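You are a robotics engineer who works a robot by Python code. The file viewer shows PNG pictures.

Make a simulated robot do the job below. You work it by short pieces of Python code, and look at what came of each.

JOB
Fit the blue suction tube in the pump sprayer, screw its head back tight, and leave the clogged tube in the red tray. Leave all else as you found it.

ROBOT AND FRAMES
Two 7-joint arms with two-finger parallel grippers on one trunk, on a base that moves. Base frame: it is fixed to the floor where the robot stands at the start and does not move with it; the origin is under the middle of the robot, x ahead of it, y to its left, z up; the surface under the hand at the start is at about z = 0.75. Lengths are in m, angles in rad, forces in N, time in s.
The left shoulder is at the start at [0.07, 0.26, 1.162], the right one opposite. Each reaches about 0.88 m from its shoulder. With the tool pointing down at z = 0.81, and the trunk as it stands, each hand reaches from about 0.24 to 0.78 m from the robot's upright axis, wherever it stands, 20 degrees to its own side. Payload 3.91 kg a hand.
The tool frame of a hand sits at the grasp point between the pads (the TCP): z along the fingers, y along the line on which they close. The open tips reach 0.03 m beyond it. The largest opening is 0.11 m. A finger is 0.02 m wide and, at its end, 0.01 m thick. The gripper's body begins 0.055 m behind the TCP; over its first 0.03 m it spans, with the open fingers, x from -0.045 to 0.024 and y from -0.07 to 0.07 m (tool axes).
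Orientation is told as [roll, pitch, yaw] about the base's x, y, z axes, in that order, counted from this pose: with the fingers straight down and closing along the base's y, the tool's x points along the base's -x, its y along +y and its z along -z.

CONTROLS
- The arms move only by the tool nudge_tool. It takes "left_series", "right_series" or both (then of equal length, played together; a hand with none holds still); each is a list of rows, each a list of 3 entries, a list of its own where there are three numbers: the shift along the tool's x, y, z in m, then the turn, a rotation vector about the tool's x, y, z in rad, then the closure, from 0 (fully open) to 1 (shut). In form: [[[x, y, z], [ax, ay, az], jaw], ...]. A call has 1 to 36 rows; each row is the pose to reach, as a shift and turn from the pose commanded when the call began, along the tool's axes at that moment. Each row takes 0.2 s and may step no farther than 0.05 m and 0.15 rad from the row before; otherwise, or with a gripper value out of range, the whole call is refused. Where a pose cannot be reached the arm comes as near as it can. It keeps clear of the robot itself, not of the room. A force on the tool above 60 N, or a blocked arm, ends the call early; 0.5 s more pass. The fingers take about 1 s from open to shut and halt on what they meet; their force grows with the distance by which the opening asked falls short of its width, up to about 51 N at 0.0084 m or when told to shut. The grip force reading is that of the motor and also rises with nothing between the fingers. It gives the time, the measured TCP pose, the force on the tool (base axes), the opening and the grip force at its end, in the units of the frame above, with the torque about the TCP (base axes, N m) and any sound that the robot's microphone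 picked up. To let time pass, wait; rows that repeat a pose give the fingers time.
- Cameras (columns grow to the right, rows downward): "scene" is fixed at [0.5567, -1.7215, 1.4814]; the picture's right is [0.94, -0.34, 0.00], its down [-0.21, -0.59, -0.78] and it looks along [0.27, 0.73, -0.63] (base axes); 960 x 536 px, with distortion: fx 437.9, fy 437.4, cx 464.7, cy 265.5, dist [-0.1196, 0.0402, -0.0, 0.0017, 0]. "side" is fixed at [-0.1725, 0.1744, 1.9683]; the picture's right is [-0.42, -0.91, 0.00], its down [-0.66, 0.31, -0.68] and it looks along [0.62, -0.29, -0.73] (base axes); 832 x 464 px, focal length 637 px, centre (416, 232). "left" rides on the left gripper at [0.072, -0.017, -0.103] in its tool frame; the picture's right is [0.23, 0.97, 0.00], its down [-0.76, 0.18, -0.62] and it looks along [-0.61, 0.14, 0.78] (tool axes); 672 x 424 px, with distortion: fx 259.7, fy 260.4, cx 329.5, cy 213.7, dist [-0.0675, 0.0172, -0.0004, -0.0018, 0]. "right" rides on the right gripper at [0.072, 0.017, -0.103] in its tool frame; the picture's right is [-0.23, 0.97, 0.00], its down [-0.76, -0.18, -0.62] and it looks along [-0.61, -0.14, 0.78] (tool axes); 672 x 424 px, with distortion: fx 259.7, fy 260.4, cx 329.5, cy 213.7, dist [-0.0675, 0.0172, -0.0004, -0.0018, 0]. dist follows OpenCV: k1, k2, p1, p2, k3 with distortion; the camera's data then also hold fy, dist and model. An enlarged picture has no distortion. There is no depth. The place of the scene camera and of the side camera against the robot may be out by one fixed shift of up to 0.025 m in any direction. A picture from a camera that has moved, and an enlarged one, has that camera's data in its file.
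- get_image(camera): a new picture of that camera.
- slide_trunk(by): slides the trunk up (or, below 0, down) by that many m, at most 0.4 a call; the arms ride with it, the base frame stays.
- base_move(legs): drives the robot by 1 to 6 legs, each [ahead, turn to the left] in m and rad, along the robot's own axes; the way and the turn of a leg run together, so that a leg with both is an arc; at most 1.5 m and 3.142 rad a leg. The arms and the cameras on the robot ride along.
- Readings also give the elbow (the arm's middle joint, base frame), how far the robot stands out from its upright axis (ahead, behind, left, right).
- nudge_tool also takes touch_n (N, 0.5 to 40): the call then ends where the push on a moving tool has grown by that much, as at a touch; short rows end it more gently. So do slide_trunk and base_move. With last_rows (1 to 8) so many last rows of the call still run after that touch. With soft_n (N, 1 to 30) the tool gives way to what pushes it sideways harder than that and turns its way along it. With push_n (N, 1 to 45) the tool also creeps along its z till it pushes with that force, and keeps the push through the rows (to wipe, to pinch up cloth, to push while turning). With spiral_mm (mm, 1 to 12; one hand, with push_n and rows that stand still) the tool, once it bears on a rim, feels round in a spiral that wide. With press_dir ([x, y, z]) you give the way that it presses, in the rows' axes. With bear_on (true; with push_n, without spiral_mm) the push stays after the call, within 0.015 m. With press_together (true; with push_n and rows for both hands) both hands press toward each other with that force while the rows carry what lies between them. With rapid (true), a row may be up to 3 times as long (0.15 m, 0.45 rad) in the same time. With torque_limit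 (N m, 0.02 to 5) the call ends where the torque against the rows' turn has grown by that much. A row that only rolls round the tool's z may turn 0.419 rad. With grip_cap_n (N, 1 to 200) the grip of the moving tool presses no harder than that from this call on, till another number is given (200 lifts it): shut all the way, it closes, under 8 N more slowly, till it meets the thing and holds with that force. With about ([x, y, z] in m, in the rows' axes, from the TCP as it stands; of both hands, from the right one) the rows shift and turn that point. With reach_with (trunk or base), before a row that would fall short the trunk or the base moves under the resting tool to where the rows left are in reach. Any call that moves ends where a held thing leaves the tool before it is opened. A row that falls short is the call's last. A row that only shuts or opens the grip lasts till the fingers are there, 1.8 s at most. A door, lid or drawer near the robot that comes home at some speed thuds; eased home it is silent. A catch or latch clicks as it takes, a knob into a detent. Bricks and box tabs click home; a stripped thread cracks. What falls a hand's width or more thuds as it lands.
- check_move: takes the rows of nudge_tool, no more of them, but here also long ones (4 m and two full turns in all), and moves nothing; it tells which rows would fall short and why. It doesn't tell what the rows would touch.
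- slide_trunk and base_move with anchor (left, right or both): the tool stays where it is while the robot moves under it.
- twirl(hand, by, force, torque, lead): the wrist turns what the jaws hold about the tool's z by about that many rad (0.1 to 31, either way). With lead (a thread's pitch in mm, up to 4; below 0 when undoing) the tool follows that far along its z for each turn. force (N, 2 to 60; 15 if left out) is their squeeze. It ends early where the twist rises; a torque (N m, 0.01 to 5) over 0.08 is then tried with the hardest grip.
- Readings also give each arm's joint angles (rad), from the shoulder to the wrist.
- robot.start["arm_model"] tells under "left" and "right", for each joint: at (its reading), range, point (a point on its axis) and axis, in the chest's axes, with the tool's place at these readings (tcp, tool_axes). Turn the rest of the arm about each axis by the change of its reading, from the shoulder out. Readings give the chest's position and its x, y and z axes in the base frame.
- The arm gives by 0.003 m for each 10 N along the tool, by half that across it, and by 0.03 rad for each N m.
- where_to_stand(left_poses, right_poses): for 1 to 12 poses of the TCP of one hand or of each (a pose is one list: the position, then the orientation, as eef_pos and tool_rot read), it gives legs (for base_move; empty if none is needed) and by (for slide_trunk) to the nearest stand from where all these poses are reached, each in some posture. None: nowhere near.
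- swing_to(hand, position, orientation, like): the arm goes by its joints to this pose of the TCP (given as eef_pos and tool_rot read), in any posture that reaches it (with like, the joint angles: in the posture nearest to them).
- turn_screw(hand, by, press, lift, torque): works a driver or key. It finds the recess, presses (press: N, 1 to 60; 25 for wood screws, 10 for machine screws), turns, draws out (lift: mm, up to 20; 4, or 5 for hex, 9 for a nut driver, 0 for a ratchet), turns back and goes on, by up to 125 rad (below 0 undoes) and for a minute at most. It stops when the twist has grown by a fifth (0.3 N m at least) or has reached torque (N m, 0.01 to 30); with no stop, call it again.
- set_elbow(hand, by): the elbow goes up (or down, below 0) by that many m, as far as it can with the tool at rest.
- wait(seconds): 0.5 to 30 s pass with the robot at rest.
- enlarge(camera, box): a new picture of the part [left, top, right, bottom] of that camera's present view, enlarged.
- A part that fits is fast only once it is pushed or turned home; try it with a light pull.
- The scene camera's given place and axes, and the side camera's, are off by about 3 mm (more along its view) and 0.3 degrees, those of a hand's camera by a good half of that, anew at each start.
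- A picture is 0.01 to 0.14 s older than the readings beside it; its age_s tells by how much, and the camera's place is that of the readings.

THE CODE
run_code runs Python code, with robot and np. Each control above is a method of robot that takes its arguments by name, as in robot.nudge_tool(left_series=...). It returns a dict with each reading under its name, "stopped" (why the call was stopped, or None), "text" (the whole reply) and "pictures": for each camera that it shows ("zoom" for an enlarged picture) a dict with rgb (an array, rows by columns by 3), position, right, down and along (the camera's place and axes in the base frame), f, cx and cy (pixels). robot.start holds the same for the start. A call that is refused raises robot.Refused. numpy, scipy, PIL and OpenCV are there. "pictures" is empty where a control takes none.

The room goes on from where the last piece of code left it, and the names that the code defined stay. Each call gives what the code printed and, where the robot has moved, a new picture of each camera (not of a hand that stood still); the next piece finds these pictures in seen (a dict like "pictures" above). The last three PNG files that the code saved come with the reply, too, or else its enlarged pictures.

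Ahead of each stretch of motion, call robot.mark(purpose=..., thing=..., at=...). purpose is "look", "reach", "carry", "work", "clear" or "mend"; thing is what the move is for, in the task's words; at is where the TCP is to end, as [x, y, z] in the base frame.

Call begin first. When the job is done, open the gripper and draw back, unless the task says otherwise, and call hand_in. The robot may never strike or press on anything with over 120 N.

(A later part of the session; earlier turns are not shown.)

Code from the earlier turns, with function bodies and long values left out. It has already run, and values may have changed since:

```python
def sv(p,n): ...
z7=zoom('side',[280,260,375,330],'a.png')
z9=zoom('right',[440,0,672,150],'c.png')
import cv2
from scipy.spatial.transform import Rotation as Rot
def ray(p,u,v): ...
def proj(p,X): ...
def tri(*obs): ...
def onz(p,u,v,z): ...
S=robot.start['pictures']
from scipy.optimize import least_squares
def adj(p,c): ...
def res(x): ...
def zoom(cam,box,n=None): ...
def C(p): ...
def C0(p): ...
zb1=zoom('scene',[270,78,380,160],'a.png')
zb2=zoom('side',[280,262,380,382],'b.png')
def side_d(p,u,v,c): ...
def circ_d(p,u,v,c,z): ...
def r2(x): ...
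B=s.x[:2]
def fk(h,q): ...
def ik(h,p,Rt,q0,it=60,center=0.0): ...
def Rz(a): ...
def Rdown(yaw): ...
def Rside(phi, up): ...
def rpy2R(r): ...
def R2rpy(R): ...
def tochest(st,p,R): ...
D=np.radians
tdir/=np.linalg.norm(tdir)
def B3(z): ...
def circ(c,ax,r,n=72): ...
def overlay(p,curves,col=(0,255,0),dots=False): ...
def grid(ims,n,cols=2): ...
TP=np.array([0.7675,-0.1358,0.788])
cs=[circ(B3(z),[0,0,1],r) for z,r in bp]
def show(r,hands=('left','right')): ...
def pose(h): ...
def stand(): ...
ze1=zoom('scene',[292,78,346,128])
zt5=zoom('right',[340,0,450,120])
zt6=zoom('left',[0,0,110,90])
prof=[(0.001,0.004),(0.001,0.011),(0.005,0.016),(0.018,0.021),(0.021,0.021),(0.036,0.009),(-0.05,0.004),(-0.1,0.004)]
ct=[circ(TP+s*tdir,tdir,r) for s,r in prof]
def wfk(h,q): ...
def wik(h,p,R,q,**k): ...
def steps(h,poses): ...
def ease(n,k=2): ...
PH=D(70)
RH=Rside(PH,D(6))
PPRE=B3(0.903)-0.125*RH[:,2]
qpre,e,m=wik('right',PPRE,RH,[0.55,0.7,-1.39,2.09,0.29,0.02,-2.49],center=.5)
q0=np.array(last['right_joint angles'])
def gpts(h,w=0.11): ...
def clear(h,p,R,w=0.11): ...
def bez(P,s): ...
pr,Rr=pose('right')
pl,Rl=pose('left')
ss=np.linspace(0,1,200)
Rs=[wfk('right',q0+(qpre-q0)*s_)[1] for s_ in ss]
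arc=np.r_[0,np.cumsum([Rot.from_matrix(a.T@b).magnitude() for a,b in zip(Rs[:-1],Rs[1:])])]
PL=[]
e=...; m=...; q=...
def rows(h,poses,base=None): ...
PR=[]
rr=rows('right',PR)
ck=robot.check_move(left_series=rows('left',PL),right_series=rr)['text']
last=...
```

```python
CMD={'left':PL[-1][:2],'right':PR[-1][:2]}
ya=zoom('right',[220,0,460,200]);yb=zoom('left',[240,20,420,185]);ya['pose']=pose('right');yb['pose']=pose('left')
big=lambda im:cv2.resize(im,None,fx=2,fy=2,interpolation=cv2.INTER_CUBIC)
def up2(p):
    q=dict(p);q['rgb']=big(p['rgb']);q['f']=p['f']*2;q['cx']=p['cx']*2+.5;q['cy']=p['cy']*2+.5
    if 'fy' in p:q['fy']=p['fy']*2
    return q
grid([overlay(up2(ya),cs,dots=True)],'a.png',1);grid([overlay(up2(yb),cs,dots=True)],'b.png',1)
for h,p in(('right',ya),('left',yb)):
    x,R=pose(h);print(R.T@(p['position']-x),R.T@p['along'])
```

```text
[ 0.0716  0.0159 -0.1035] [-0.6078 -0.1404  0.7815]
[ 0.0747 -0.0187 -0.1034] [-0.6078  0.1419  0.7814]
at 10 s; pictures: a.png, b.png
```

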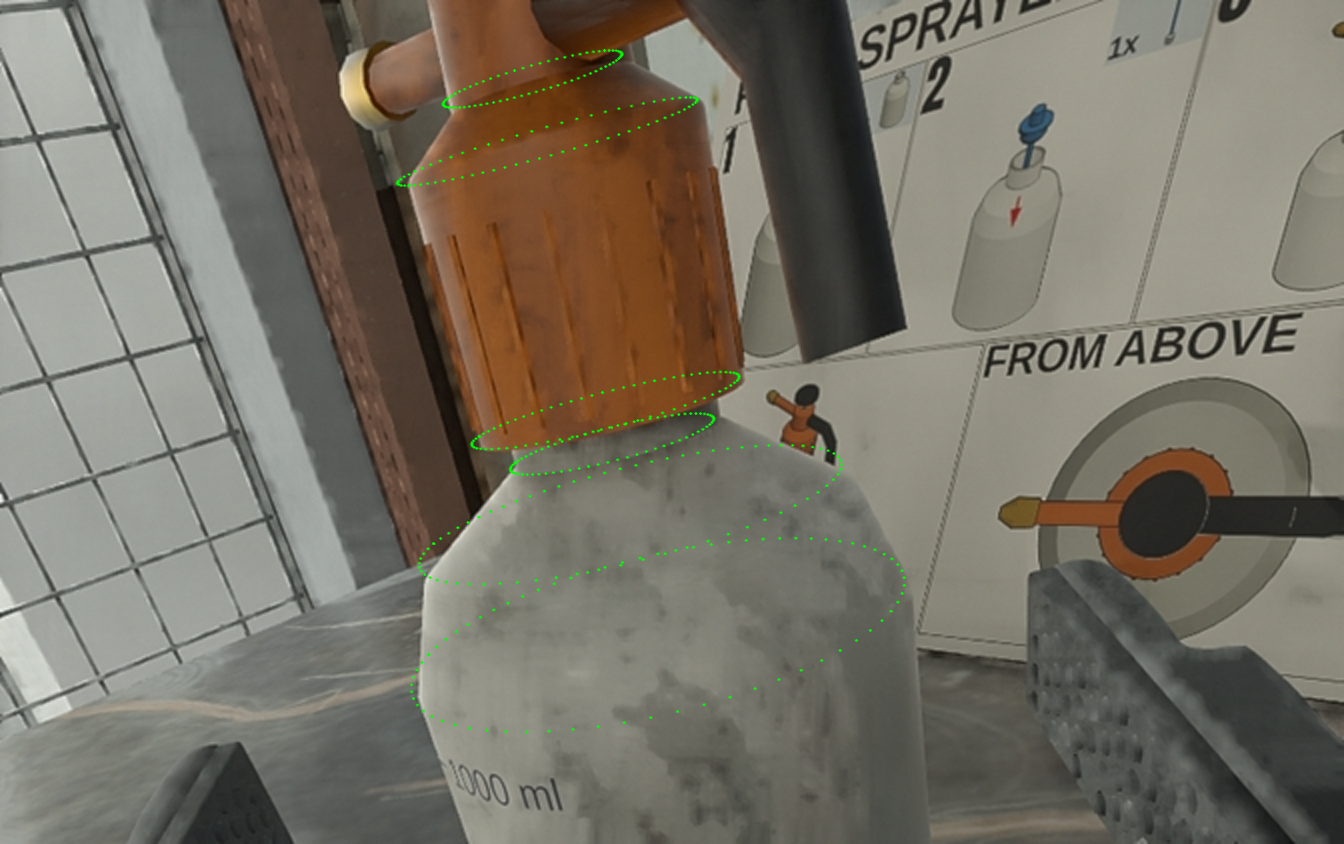

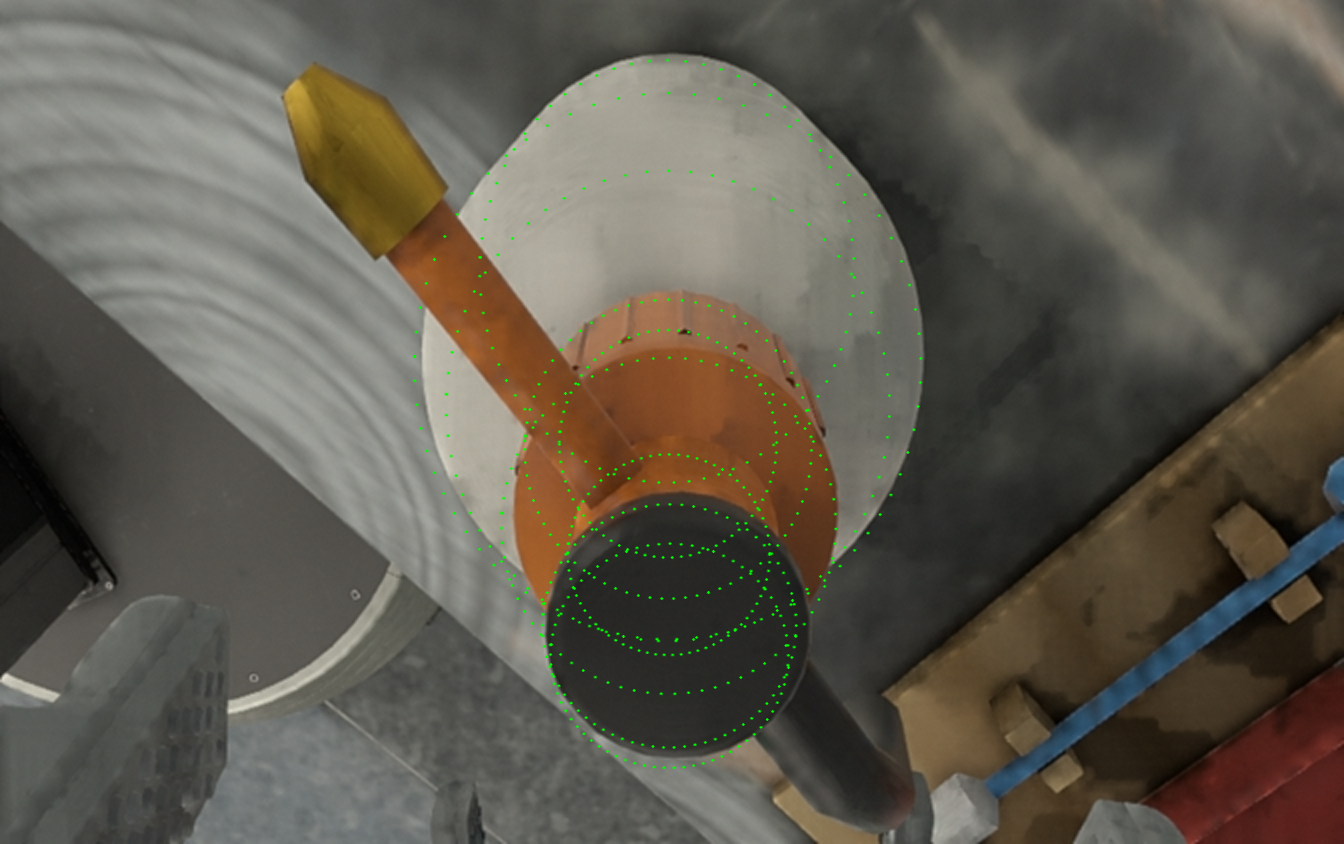

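```python
print(last['text'])
CO={'left':np.array([0.072,-0.017,-0.103]),'right':np.array([0.072,0.017,-0.103])}
for h,p in(('right',ya),('left',yb)):
    x,R=pose(h);print(h,'meas',x,'cmd',CMD[h][0],'cam',p['position']-R@CO[h],'seen',seen[h]['position']-R@CO[h],'fk',fk(h,last[h+'_joint angles'])[0]+[0.1595,0,last['chest position'][2]])
def h2(p,u,v): return (p,(u-.5)/2,(v-.5)/2)
cap_side=[h2(ya,411,190),h2(ya,424,240),h2(ya,703,105),h2(ya,712,160)]
cap_top=[h2(yb,676,347),h2(yb,620,357),h2(yb,740,360),h2(yb,800,407),h2(yb,837,510),h2(yb,514,515),h2(yb,530,583),h2(yb,824,578)]
knob=[h2(yb,678,492),h2(yb,548,630),h2(yb,808,628),h2(yb,585,530),h2(yb,772,531)]
def r3(x):
    c=x[:2]
    return 1000*np.array([circ_d(p,u,v,c,0.969)-x[2] for p,u,v in cap_top])
s=least_squares(r3,[*B,.028]);print(s.x,np.round(s.fun,2))
s=least_squares(lambda x:1000*np.array([circ_d(p,u,v,x[:2],1.013)-x[2] for p,u,v in knob]),[*B,.018]);print(s.x,np.round(s.fun,2))
print([side_d(p,u,v,B) for p,u,v in cap_side])
for uv in [(428,570),(420,690),(848,474),(906,572),(477,447),(744,383),(411,184),(702,100)]:
    o,d=ray(*h2(ya,*uv)); t=((B-o[:2])@d[:2])/(d[:2]@d[:2]); X=o+t*d; print(uv,np.linalg.norm(X[:2]-B),X[2])
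n=onz(*h2(yb,298,80),0.99);print('nozzle az',np.degrees(np.arctan2(n[1]-B[1],n[0]-B[0])),np.linalg.norm(n[:2]-B))
print('handle end',tri(h2(ya,855,345),(C0(z7),615,185),(C0(z9),210,313)))
```

```text
t: 9.7
left_eef_pos: [0.5942, -0.0047, 1.0827]
left_tool_rot: [0.0, 0.003, -2.181]
left_wrist_force: [0.7, 0.1, -0.3]
left_torque: [0.03, -0.01, -0.02]
left_width: 0.101
left_grasp_force: 0.2
left_joint angles: [2.381, -0.028, -2.005, 1.822, -0.913, 0.674, 1.288]
left_elbow: [0.4988, 0.2219, 1.4268]
right_eef_pos: [0.5517, -0.1219, 0.8914]
right_tool_rot: [3.1, 1.467, 1.183]
right_wrist_force: [-0.2, -0.6, 0.7]
right_torque: [-0.03, -0.01, 0.0]
right_width: 0.1098
right_grasp_force: 0.0
right_joint angles: [1.019, 0.941, -2.121, 2.131, 0.688, 0.264, -2.337]
right_elbow: [0.4337, -0.5468, 1.0161]
left joints allow a turn about the tool's z of: [4.538, -1.745]
right joints allow a turn about the tool's z of: [5.236, -0.698]
trunk travel left (down, up): [-0.672, 0.268]
robot x, y, heading: [0.1597, -0.0014, 0.001]
stands out: [0.494, 0.284, 0.324, 0.628]
chest position: [0.1593, -0.0008, 1.1613]
chest axes: [[1.0, 0.0, -0.0001], [0.0, 1.0, 0.0001], [0.0001, -0.0001, 1.0]]
right meas [ 0.5517 -0.1219  0.8914] cmd [ 0.5515 -0.1196  0.8899] cam [ 0.5505 -0.1219  0.891 ] seen [ 0.5505 -0.1219  0.891 ] fk [ 0.5508 -0.121   0.891 ]
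left meas [ 0.5942 -0.0047  1.0827] cmd [ 0.594  -0.0028  1.085 ] cam [ 0.5944 -0.0015  1.0831] seen [ 0.5944 -0.0015  1.0831] fk [ 0.5928 -0.0039  1.0837]
[ 0.5961 -0.0011  0.0274] [ 0.03  0.06  0.05 -0.14 -0.09 -0.04 -0.03  0.14]
[ 0.5962 -0.0007  0.0185] [ 0.04 -0.02  0.03  0.01 -0.06]
[np.float64(0.026232224847421708), np.float64(0.026409603187588608), np.float64(0.029351446553887665), np.float64(0.029493957409213015)]
(428, 570) 0.044851037271481736 0.9025507614740735
(420, 690) 0.05490204535067424 0.8786620784986686
(848, 474) 0.047672810104487706 0.9012242958648403
(906, 572) 0.05757446976128963 0.8795553097994323
(477, 447) 0.027397879630144492 0.9229763965457558
(744, 383) 0.029258394386160166 0.9222152767090407
(411, 184) 0.025933777675066275 0.9688633634489765
(702, 100) 0.02930703581430629 0.9691926549133478
nozzle az 103.87034950664324 0.07991124963175567
handle end (array([ 0.6128, -0.0729,  0.9293]), array([0.0023, 0.0019, 0.001 ]))
at 10 s; pictures: none, as the robot has not moved
```

```python
B=np.array([0.5957,-0.0026])
def go(L=None,R=None,**k):
    global last
    a={}
    if L:a['left_series']=rows('left',L,CMD['left'])
    if R:a['right_series']=rows('right',R,CMD['right'])
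    last=robot.nudge_tool(**a,**k)
    for h,P in(('left',L),('right',R)):
        if P: CMD[h]=pose(h) if (last['stopped'] or 'push_n' in k or 'soft_n' in k) else (np.array(P[-1][0]),P[-1][1])
    show(last)
    for h in('left','right'):
        x,Rm=pose(h);print(h,'meas-cmd',np.round((x-CMD[h][0])*1000,1),np.round(Rot.from_matrix(Rm@CMD[h][1].T).as_rotvec(),3))
def chk(L=None,R=None):
    a={}
    if L:a['left_series']=rows('left',L,CMD['left'])
    if R:a['right_series']=rows('right',R,CMD['right'])
    t=robot.check_move(**a)['text'];print(t);return 'fall short' not in t
jaw=lambda w:1-w/0.11
PHOLD=B3(0.902)-0.018*RH[:,2]
p0=CMD['right'][0]
PR=[(bez([p0,PHOLD-0.07*RH[:,2],PHOLD],s_),RH,0) for s_ in ease(11,2)]+[(PHOLD,RH,1)]*4
YL=D(-286);yaws=D(-125)+(YL-D(-125))*ease(22,1)
PL=[(bez([CMD['left'][0],B3(1.048)],s_),Rdown(y),0.2) for s_,y in zip(ease(22,1),yaws)]
PR=[(bez([p0,PHOLD-0.07*RH[:,2],PHOLD],s_),RH,0) for s_ in ease(17,3)]+[(PHOLD,RH,0)]+[(PHOLD,RH,1)]*4
if chk(PL,PR):
    robot.mark(purpose='reach',thing='pump sprayer',at=PHOLD.tolist())
    go(PL,PR,grip_cap_n=38)
```

```text
every row is in reach
t 14.8 stopped: None
left pos [ 0.5952 -0.0047  1.0455] rot [ 0.001 -0.002  1.29 ] F [-0.7, 0.3, 0.0] T [0.0, -0.02, -0.03] w 0.088 g 0.0 
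   q [2.45, -0.12, -2.238, 1.871, -0.586, 0.635, -1.41] elbow [0.4834, 0.1918, 1.4382]
right pos [ 0.5909 -0.0208  0.8992] rot [3.119 1.465 1.201] F [-0.7, -0.4, 0.7] T [-0.02, -0.01, -0.04] w 0.1 g 30.8 
   q [1.049, 0.668, -2.046, 2.039, 0.688, 0.047, -2.283] elbow [0.4967, -0.4743, 0.992]
{"left joints allow a turn about the tool's z of": [1.571, -4.538], "right joints allow a turn about the tool's z of": [5.411, -0.698]}
chest axes: [[1.0, 0.0, 0.0], [0.0, 1.0, 0.0001], [0.0, -0.0001, 1.0]]
left meas-cmd [-0.5 -2.1 -2.5] [ 0.002  0.    -0.002]
right meas-cmd [ 1.3 -1.4 -0.9] [ 0.    -0.003  0.002]
at 15 s; pictures: scene, right, left, side
```

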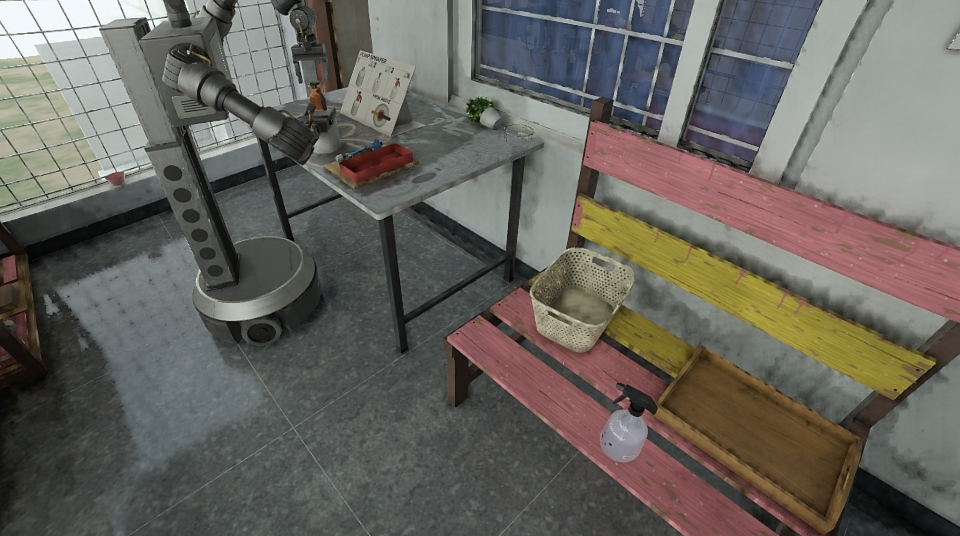

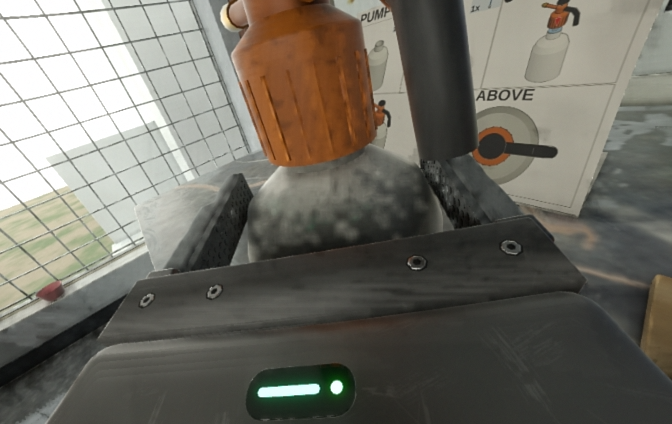

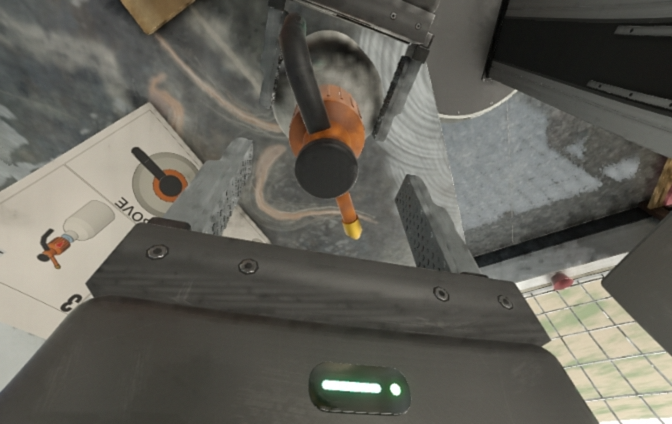

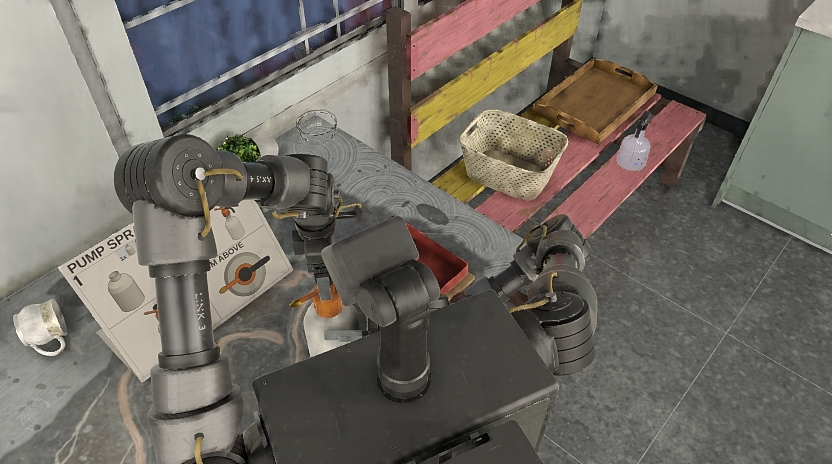

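```python
CAX={}
for h in('left','right'):
    R_=rpy2R(robot.start[h+'_tool_rot']);CAX[h]={k:R_.T@S[h][k] for k in('right','down','along')}
def atcmd(p,h,ps=None):
    x,R=ps if ps is not None else CMD[h];q=dict(p);q['position']=x+R@CO[h]
    for k in CAX[h]:q[k]=R@CAX[h][k]
    return q
def edgefit(p,c0,z,r0,angs,sign=0,span=0.004,fixr=None):
    from scipy.ndimage import map_coordinates,gaussian_filter1d
    im=p['rgb'].astype(float);pts=[]
    for a in angs:
        rs=np.linspace(r0-span,r0+span,81);X=np.c_[c0[0]+rs*np.cos(a),c0[1]+rs*np.sin(a),np.full(81,z)];uv=proj(p,X)
        v=np.stack([map_coordinates(im[...,k],[uv[:,1],uv[:,0]],order=1,mode='nearest') for k in range(3)],1)
        g=np.linalg.norm(gaussian_filter1d(v,2,axis=0,order=1),axis=1);pts.append(X[g.argmax()])
    pts=np.array(pts)
    s=least_squares(lambda x:1000*(np.linalg.norm(pts[:,:2]-x[:2],axis=1)-(fixr or x[2])),[*c0,r0],loss='cauchy',f_scale=0.2)
    return s.x,np.median(abs(s.fun)),pts
yc=atcmd(zoom('left',[255,80,405,215]),'left');ybc=atcmd(yb,'left',(np.array([0.594,-0.0028,1.085]),Rdown(D(-125))))
ims=[]
for p in(ybc,yc):
    x,e,pts=edgefit(p,B,1.014,0.0185,np.linspace(0,6.28,60));print(x,e)
    ims.append(overlay(p,[pts,circ([*x[:2],0.969],[0,0,1],0.0277)],dots=True))
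grid(ims,'a.png')
```

```text
[ 0.5956 -0.0037  0.0196] 0.30289915048397825
[ 0.5974 -0.0008  0.0198] 0.3256374605885674
at 15 s; pictures: a.png
```

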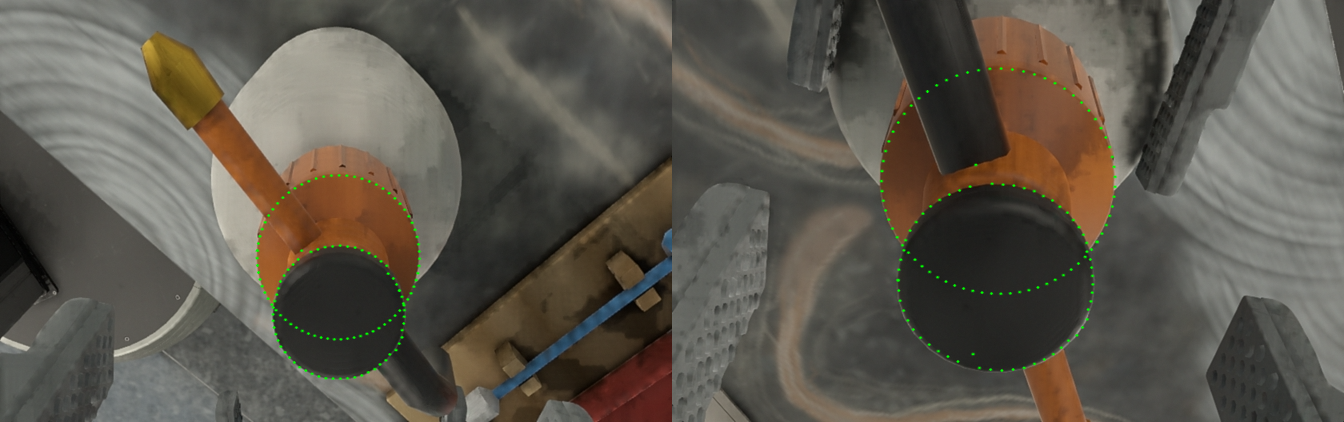

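```python
BL=np.array([0.5965,-0.0022]);ZG=0.972
def L3(z):return np.array([BL[0],BL[1],z])
p0=CMD['left'][0]
PL=[(bez([p0,L3(1.02),L3(ZG)],s_),Rdown(YL),0.2+0.12*s_) for s_ in ease(7,2)]+[(L3(ZG),Rdown(YL),0.32)]+[(L3(ZG),Rdown(YL),1)]*3
robot.mark(purpose='reach',thing="sprayer's head",at=L3(ZG).tolist())
go(PL,grip_cap_n=200)
ref_r=robot.get_image(camera='right')['pictures']['right']
if not last['stopped'] and 0.05<last['left_width']<0.06 and np.linalg.norm(last['left_wrist_force'])<10:
    robot.mark(purpose='work',thing="sprayer's head",at=L3(ZG+0.002).tolist())
    PL=[(L3(ZG+0.003*a/6.283),Rdown(YL+a),1) for a in (0.04,0.1,0.18,0.28,0.4,0.52,0.62)]
    go(PL,torque_limit=2.5)
    grid([ref_r['rgb'],robot.get_image(camera='right')['pictures']['right']['rgb']],'a.png')
```

```text
t 17.7 stopped: None
left pos [ 0.5976 -0.0026  0.9699] rot [-0.001 -0.004  1.292] F [2.5, -0.7, 0.1] T [0.01, 0.02, -0.03] w 0.0549 g 50.9 
   q [2.25, -0.131, -2.222, 1.89, -0.682, 0.436, -1.428] elbow [0.5296, 0.1839, 1.378]
right pos [ 0.5911 -0.0214  0.8987] rot [3.104 1.465 1.19 ] F [-2.4, 0.3, 2.2] T [-0.02, -0.04, 0.07] w 0.0999 g 30.3 
   q [1.049, 0.668, -2.046, 2.039, 0.686, 0.049, -2.285] elbow [0.4938, -0.4739, 0.9944]
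{'left_mean force': [1.66, -0.3, -0.07], 'right_mean force': [-1.26, 0.27, 1.17], "left joints allow a turn about the tool's z of": [1.571, -4.538]}
chest axes: [[1.0, 0.0, -0.0001], [0.0, 1.0, 0.0001], [0.0001, -0.0001, 1.0]]
left meas-cmd [ 1.1 -0.4 -2.1] [ 0.004 -0.002  0.   ]
right meas-cmd [ 1.5 -2.  -1.4] [-0.    -0.004  0.006]
t 20.4 stopped: stopped in row 7 (right hand): the held thing left the tool; the commanded pose is now the measured one
left pos [ 0.5969 -0.0004  0.969 ] rot [ 0.006 -0.001  1.863] F [0.7, 1.4, -0.3] T [-0.21, 0.19, 0.02] w 0.0549 g 50.6 
   q [2.197, -0.094, -2.154, 1.88, -0.785, 0.422, -0.892] elbow [0.5401, 0.1991, 1.3682]
right pos [ 0.5908 -0.0215  0.9125] rot [3.121 1.433 1.227] F [-2.9, -2.3, 10.3] T [0.13, -0.08, -0.04] w 0.0749 g 10.6 
   q [1.059, 0.674, -2.033, 2.042, 0.684, 0.084, -2.265] elbow [0.4989, -0.4726, 0.994]
{"left joints allow a turn about the tool's z of": [2.094, -4.014], 'stopped in row 7 (right hand)': 'the held thing left the tool; the commanded pose is now the measured one'}
stopped in row 7 (right hand): the held thing left the tool; the commanded pose is now the measured one
left meas-cmd [0. 0. 0.] [0. 0. 0.]
right meas-cmd [ 1.2 -2.1 12.4] [ 0.03  -0.014  0.026]
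at 21 s; pictures: scene, right, left, side, a.png
```

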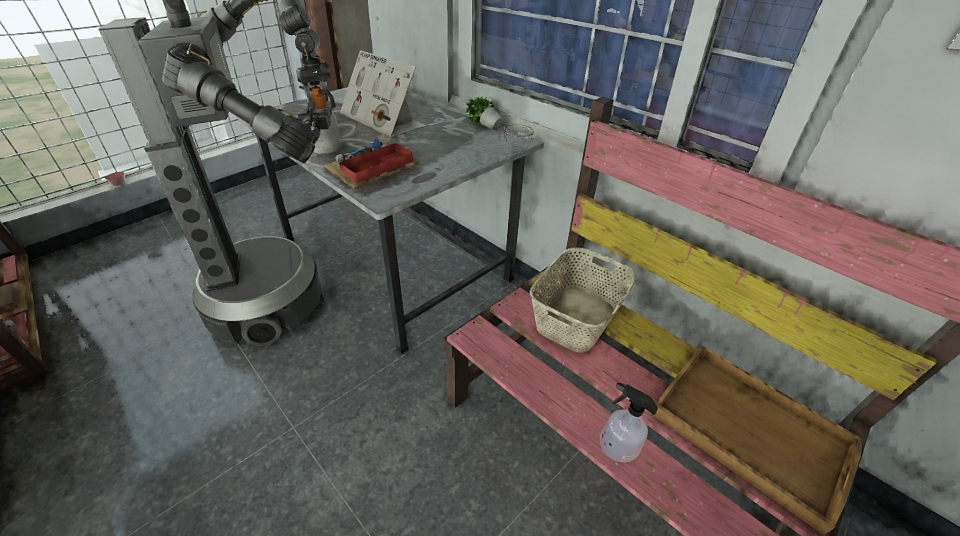

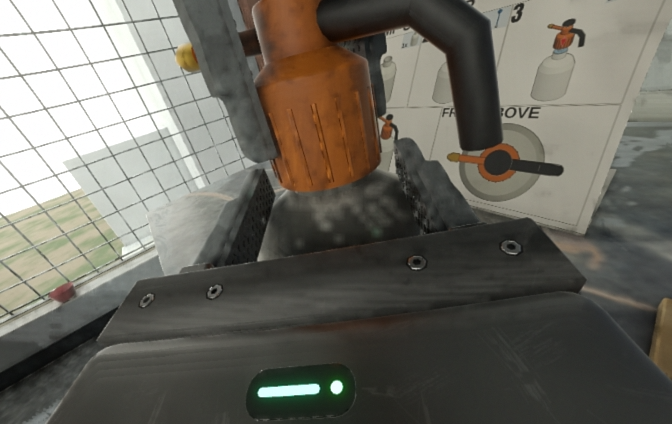

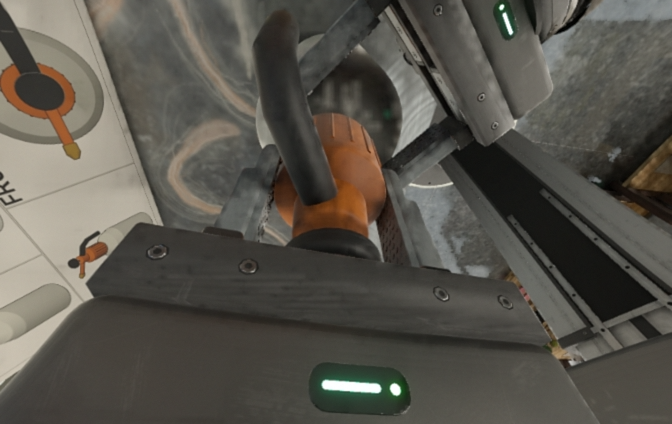

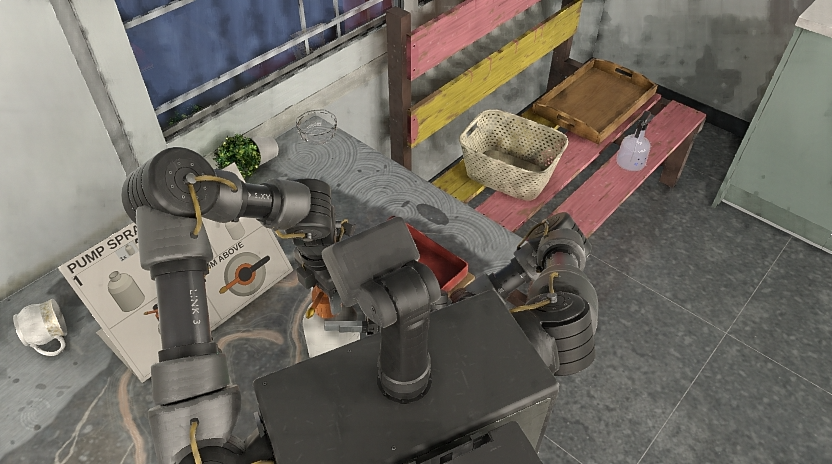

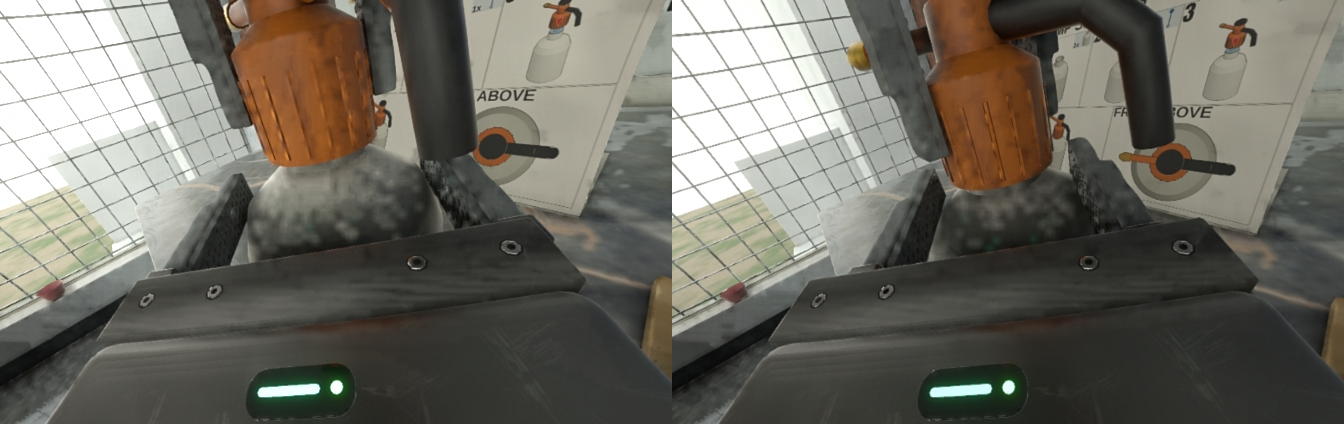

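```python
print(last['text'])
m1=zoom('scene',[270,78,380,160]);m2=zoom('side',[280,262,380,382])
grid([zb1['rgb'],m1['rgb'],zb2['rgb'],m2['rgb']],'a.png')
m3=zoom('left',[230,0,480,210],'b.png')
m4=zoom('right',[200,100,480,280],'c.png')
```

```text
t: 20.4
left_eef_pos: [0.5969, -0.0004, 0.969]
left_tool_rot: [0.006, -0.001, 1.863]
left_wrist_force: [0.7, 1.4, -0.3]
left_torque: [-0.21, 0.19, 0.02]
left_width: 0.0549
left_grasp_force: 50.6
left_joint angles: [2.197, -0.094, -2.154, 1.88, -0.785, 0.422, -0.892]
left_elbow: [0.5401, 0.1991, 1.3682]
right_eef_pos: [0.5908, -0.0215, 0.9125]
right_tool_rot: [3.121, 1.433, 1.227]
right_wrist_force: [-2.9, -2.3, 10.3]
right_torque: [0.13, -0.08, -0.04]
right_width: 0.0749
right_grasp_force: 10.6
right_joint angles: [1.059, 0.674, -2.033, 2.042, 0.684, 0.084, -2.265]
right_elbow: [0.4989, -0.4726, 0.994]
left joints allow a turn about the tool's z of: [2.094, -4.014]
trunk travel left (down, up): [-0.672, 0.268]
robot x, y, heading: [0.1596, -0.0014, 0.001]
stands out: [0.499, 0.284, 0.323, 0.552]
chest position: [0.159, -0.0012, 1.1618]
chest axes: [[1.0, -0.0001, 0.0007], [0.0001, 1.0, 0.0004], [-0.0007, -0.0004, 1.0]]
stopped in row 7 (right hand): the held thing left the tool; the commanded pose is now the measured one
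at 22 s; pictures: a.png, b.png, c.png
```

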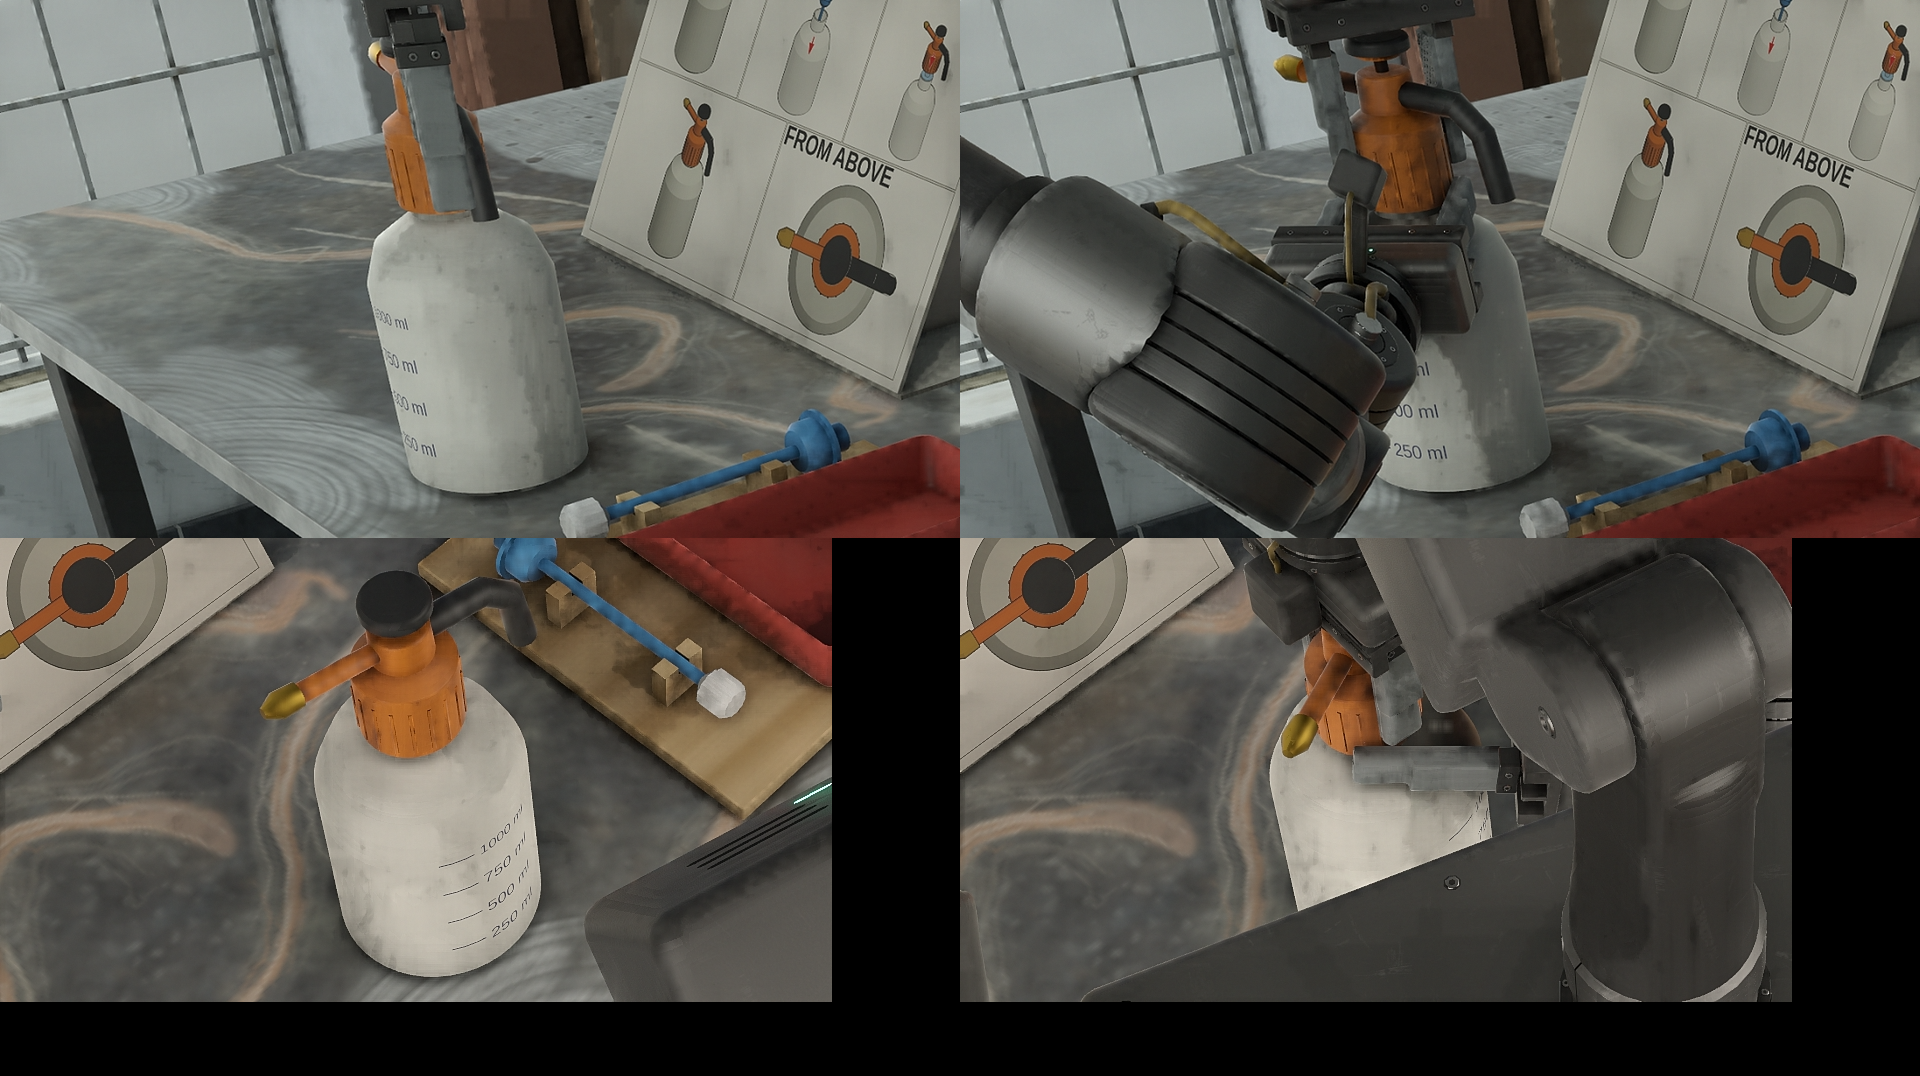

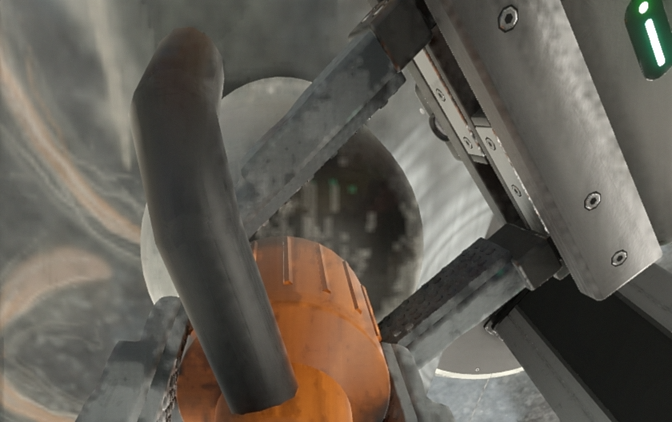

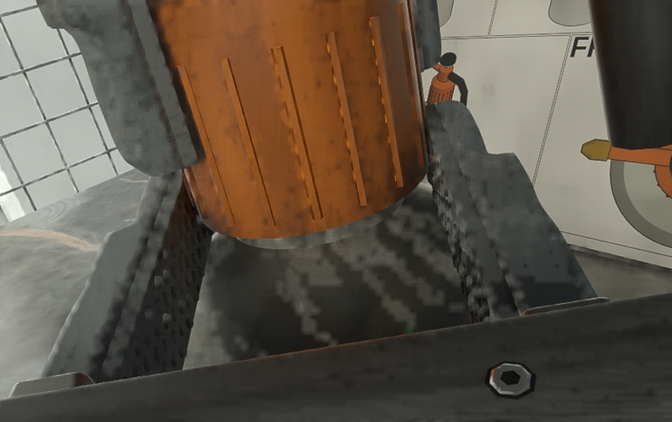

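```python
r=robot.get_image(camera='right');print(r.keys());print(r['text'])
n=onz(C0(m2),328,214,0.99);print('nozzle az',np.degrees(np.arctan2(n[1]-B[1],n[0]-B[0])),np.linalg.norm(n[:2]-B))
def oncyl(p,u,v,c,r):
    o,d=ray(p,u,v);a=d[:2]@d[:2];b=2*d[:2]@(o[:2]-c);cc=(o[:2]-c)@(o[:2]-c)-r*r;t=(-b-np.sqrt(b*b-4*a*cc))/(2*a);X=o+t*d;return np.degrees(np.arctan2(X[1]-c[1],X[0]-c[0])),X[2]
print(oncyl(C0(zb1),436,451,np.array([0.594,-0.0028]),0.0565),oncyl(C0(m1),487,453,np.array([0.5955,-0.002]),0.0565))
```

```text
dict_keys(['stopped', 'text', 'taken', 'pictures'])
taken
nozzle az 135.85897248936448 0.07785142924424582
(np.float64(-133.96828802279651), np.float64(0.7823559384227766)) (np.float64(-100.75675736354907), np.float64(0.7821786776254726))
at 22 s; pictures: none, as the robot has not moved
```

```python
CMD['right']=pose('right');pr,Rr=CMD['right'];pl,Rl=CMD['left']
def slerp(Ra,Rb,s): return Ra@Rot.from_rotvec(s*Rot.from_matrix(Ra.T@Rb).as_rotvec()).as_matrix()
PR=[(pr,Rr,0)]*3+[(bez([pr,PHOLD],s_),slerp(Rr,RH,s_),0) for s_ in ease(6,1)]
PL=[(pl,Rl,1)]*3+[(pl+np.array([0,-0.001,0.0005])*s_,slerp(Rl,Rdown(YL),s_),1) for s_ in ease(6,1)]
robot.mark(purpose='mend',thing='pump sprayer',at=PHOLD.tolist())
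go(PL,PR)
```

```text
t 25.6 stopped: None
left pos [ 0.5975 -0.0023  0.9684] rot [ 0.005 -0.003  1.288] F [-0.1, -0.1, -0.3] T [0.0, 0.01, 0.01] w 0.0549 g 50.7 
   q [2.231, -0.119, -2.197, 1.885, -0.719, 0.435, -1.443] elbow [0.5361, 0.1902, 1.3756]
right pos [ 0.5914 -0.019   0.8968] rot [-3.121  1.471  1.237] F [-0.1, 0.8, -0.1] T [0.02, 0.03, 0.0] w 0.1096 g 0.1 
   q [1.028, 0.667, -2.025, 2.037, 0.674, 0.04, -2.29] elbow [0.4923, -0.4731, 0.988]
{"left joints allow a turn about the tool's z of": [1.571, -4.538], "right joints allow a turn about the tool's z of": [5.411, -0.698]}
chest axes: [[1.0, 0.0, -0.0001], [0.0, 1.0, 0.0001], [0.0001, -0.0001, 1.0]]
left meas-cmd [ 0.6 -0.9 -1.1] [ 0.004  0.004 -0.004]
right meas-cmd [ 1.8  0.4 -3.3] [-0.004  0.004 -0.005]
at 26 s; pictures: scene, right, left, side
```

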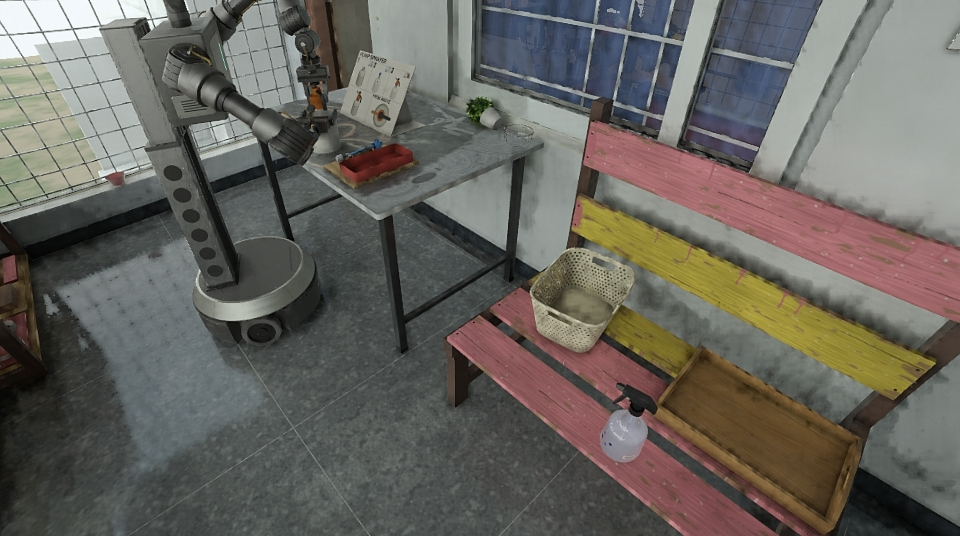

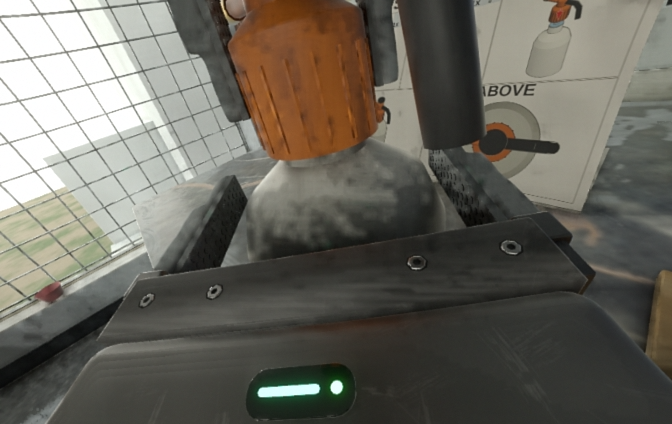

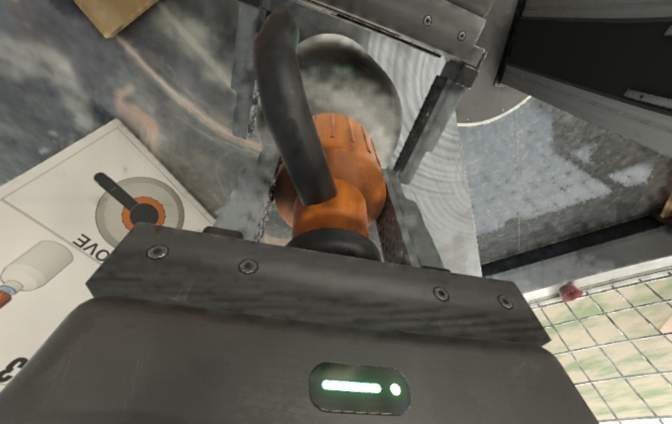

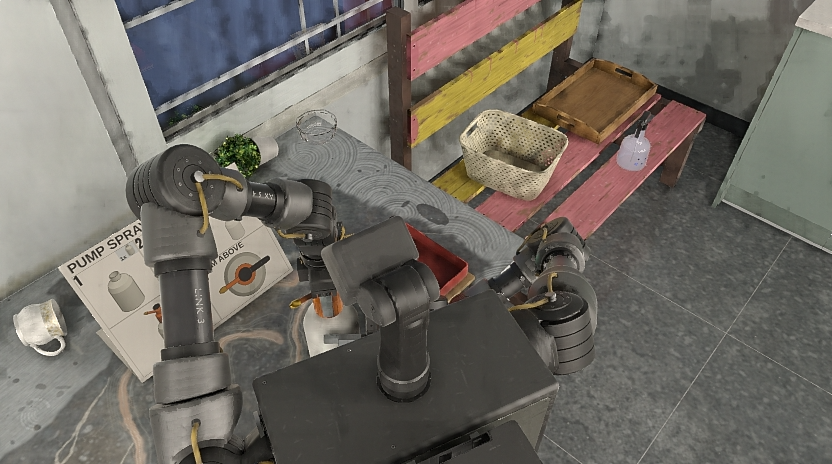

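```python
pr=CMD['right'][0];fw=np.array([np.cos(PH),np.sin(PH),0]);Z=np.array([0,0,1.])
P1=pr+0.003*fw-0.008*Z
PR=[(bez([pr,P1],s_),RH,0) for s_ in(0.4,0.8,1)]+[(P1,RH,1)]*2+[(P1-0.0025*Z,RH,1),(P1-0.005*Z,RH,1)]
robot.mark(purpose='mend',thing='pump sprayer',at=(P1-0.005*Z).tolist())
go(R=PR,grip_cap_n=200)
m5=zoom('scene',[270,78,380,160],'a.png')
```

```text
t 27.6 stopped: None
left pos [ 0.5971 -0.0023  0.9683] rot [ 0.005 -0.003  1.288] F [-0.5, 0.2, 0.3] T [-0.01, -0.03, 0.01] w 0.0549 g 50.7 
   q [2.231, -0.12, -2.199, 1.885, -0.719, 0.435, -1.445] elbow [0.5361, 0.1902, 1.3756]
right pos [ 0.5926 -0.0173  0.8889] rot [3.099 1.467 1.17 ] F [2.4, -0.2, 11.2] T [0.05, -0.18, 0.04] w 0.1092 g 48.2 
   q [1.009, 0.653, -2.019, 2.007, 0.681, 0.056, -2.297] elbow [0.4908, -0.4657, 0.978]
{"right joints allow a turn about the tool's z of": [5.411, -0.698]}
chest axes: [[1.0, 0.0, 0.0004], [0.0, 1.0, 0.0], [-0.0004, 0.0, 1.0]]
left meas-cmd [ 0.2 -0.9 -1.2] [ 0.004  0.004 -0.004]
right meas-cmd [ 2.  -0.7  1.8] [-0.002 -0.004 -0.009]
at 28 s; pictures: scene, right, side, a.png
```

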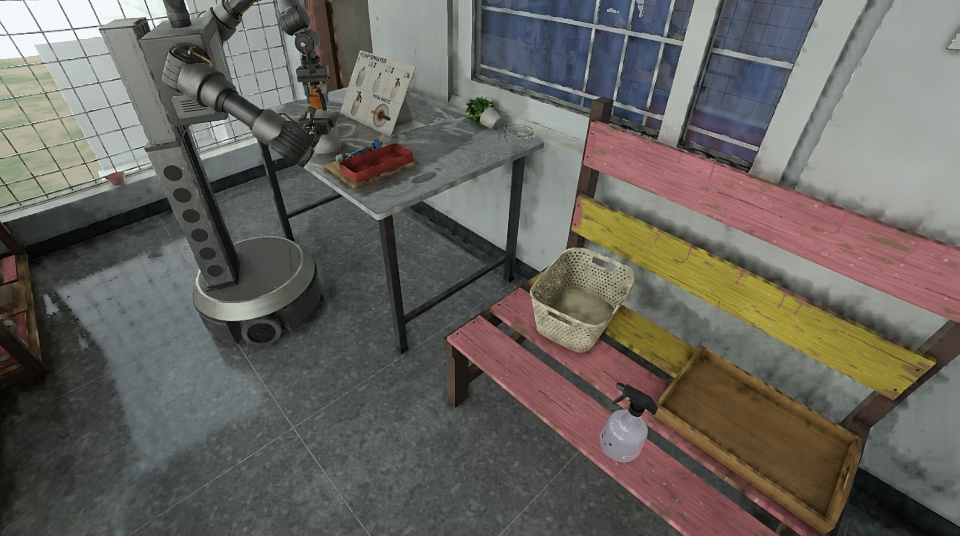

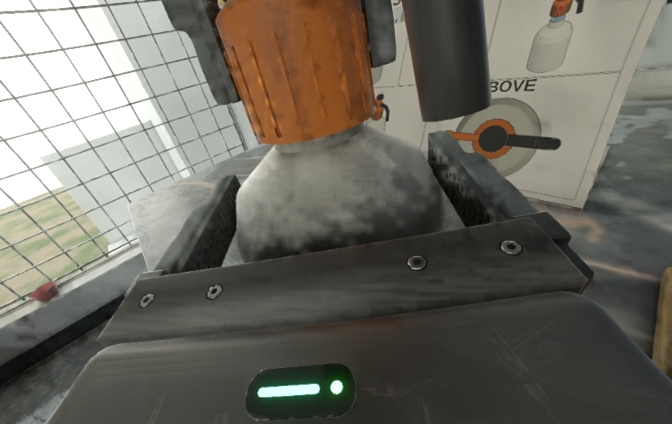

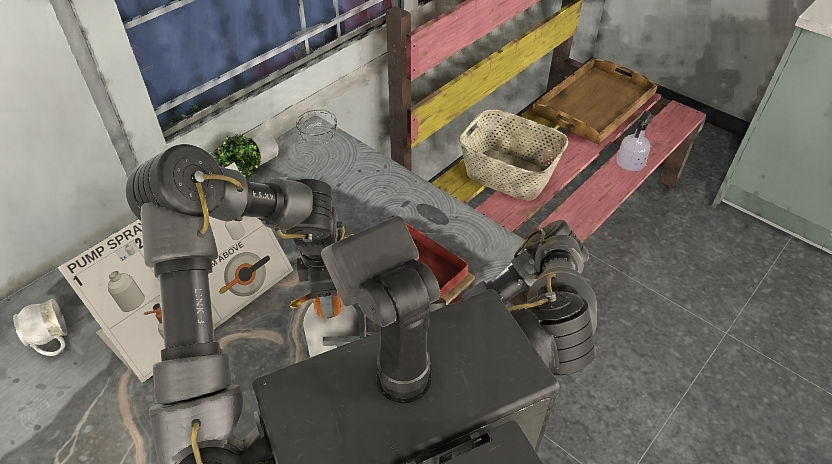

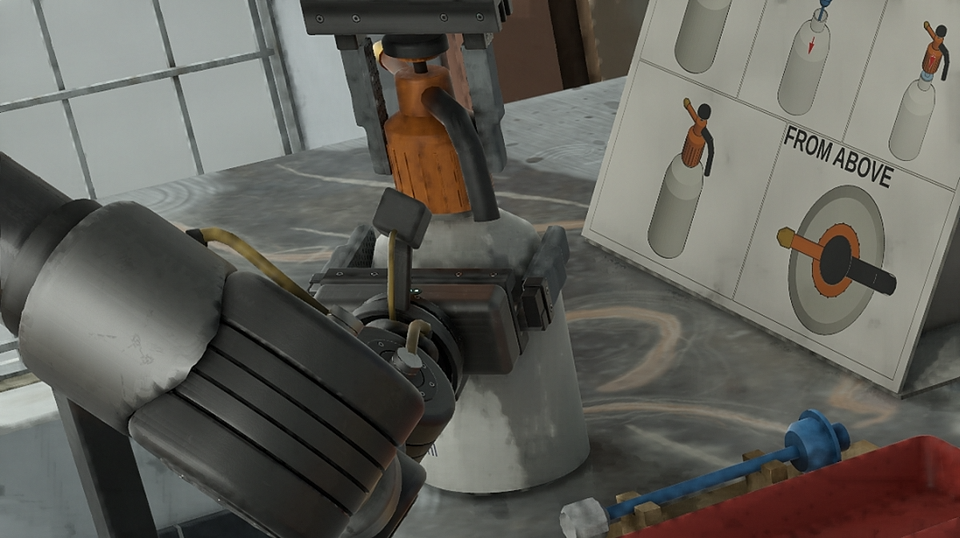

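```python
pr=CMD['right'][0];pl=CMD['left'][0]
angs=(0,0.02,0.06,0.1,0.14,0.18,0.22)
PR=[(pr-0.004*Z*min(1,(i+1)/2),RH,1) for i in range(len(angs))]
# take out the small lean that the stop left in the left hand's aim
Rfix=Rot.from_rotvec([-0.003,-0.003,0]).as_matrix()
CMD['left']=(pl,Rfix.T@CMD['left'][1])
PL=[(pl,Rdown(YL+a),1) for a in angs]
robot.mark(purpose='work',thing="sprayer's head",at=pl.tolist())
go(PL,PR)
m6=zoom('scene',[270,78,380,160]);grid([m5['rgb'][:,250:700],m6['rgb'][:,250:700]],'a.png')
```

```text
t 29.3 stopped: None
left pos [ 0.5951 -0.0012  0.9685] rot [0.003 0.    1.432] F [-4.3, 3.3, 0.2] T [0.05, 0.2, -2.24] w 0.0549 g 51.2 
   q [2.229, -0.113, -2.192, 1.892, -0.723, 0.429, -1.3] elbow [0.5357, 0.1901, 1.3725]
right pos [ 0.5894 -0.0176  0.8892] rot [3.099 1.455 1.235] F [4.8, -4.0, 20.0] T [0.23, -0.28, 1.95] w 0.1092 g 48.0 
   q [1.03, 0.653, -2.026, 1.976, 0.653, 0.131, -2.255] elbow [0.4937, -0.4672, 0.988]
{"left joints allow a turn about the tool's z of": [1.745, -4.363], "right joints allow a turn about the tool's z of": [5.411, -0.698]}
chest axes: [[1.0, 0.0, 0.0012], [0.0, 1.0, 0.0001], [-0.0012, -0.0001, 1.0]]
left meas-cmd [-1.8  0.2 -1. ] [ 0.     0.003 -0.08 ]
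right meas-cmd [-1.2 -1.   6.1] [ 0.009 -0.008  0.056]
at 29 s; pictures: scene, right, left, side, a.png
```

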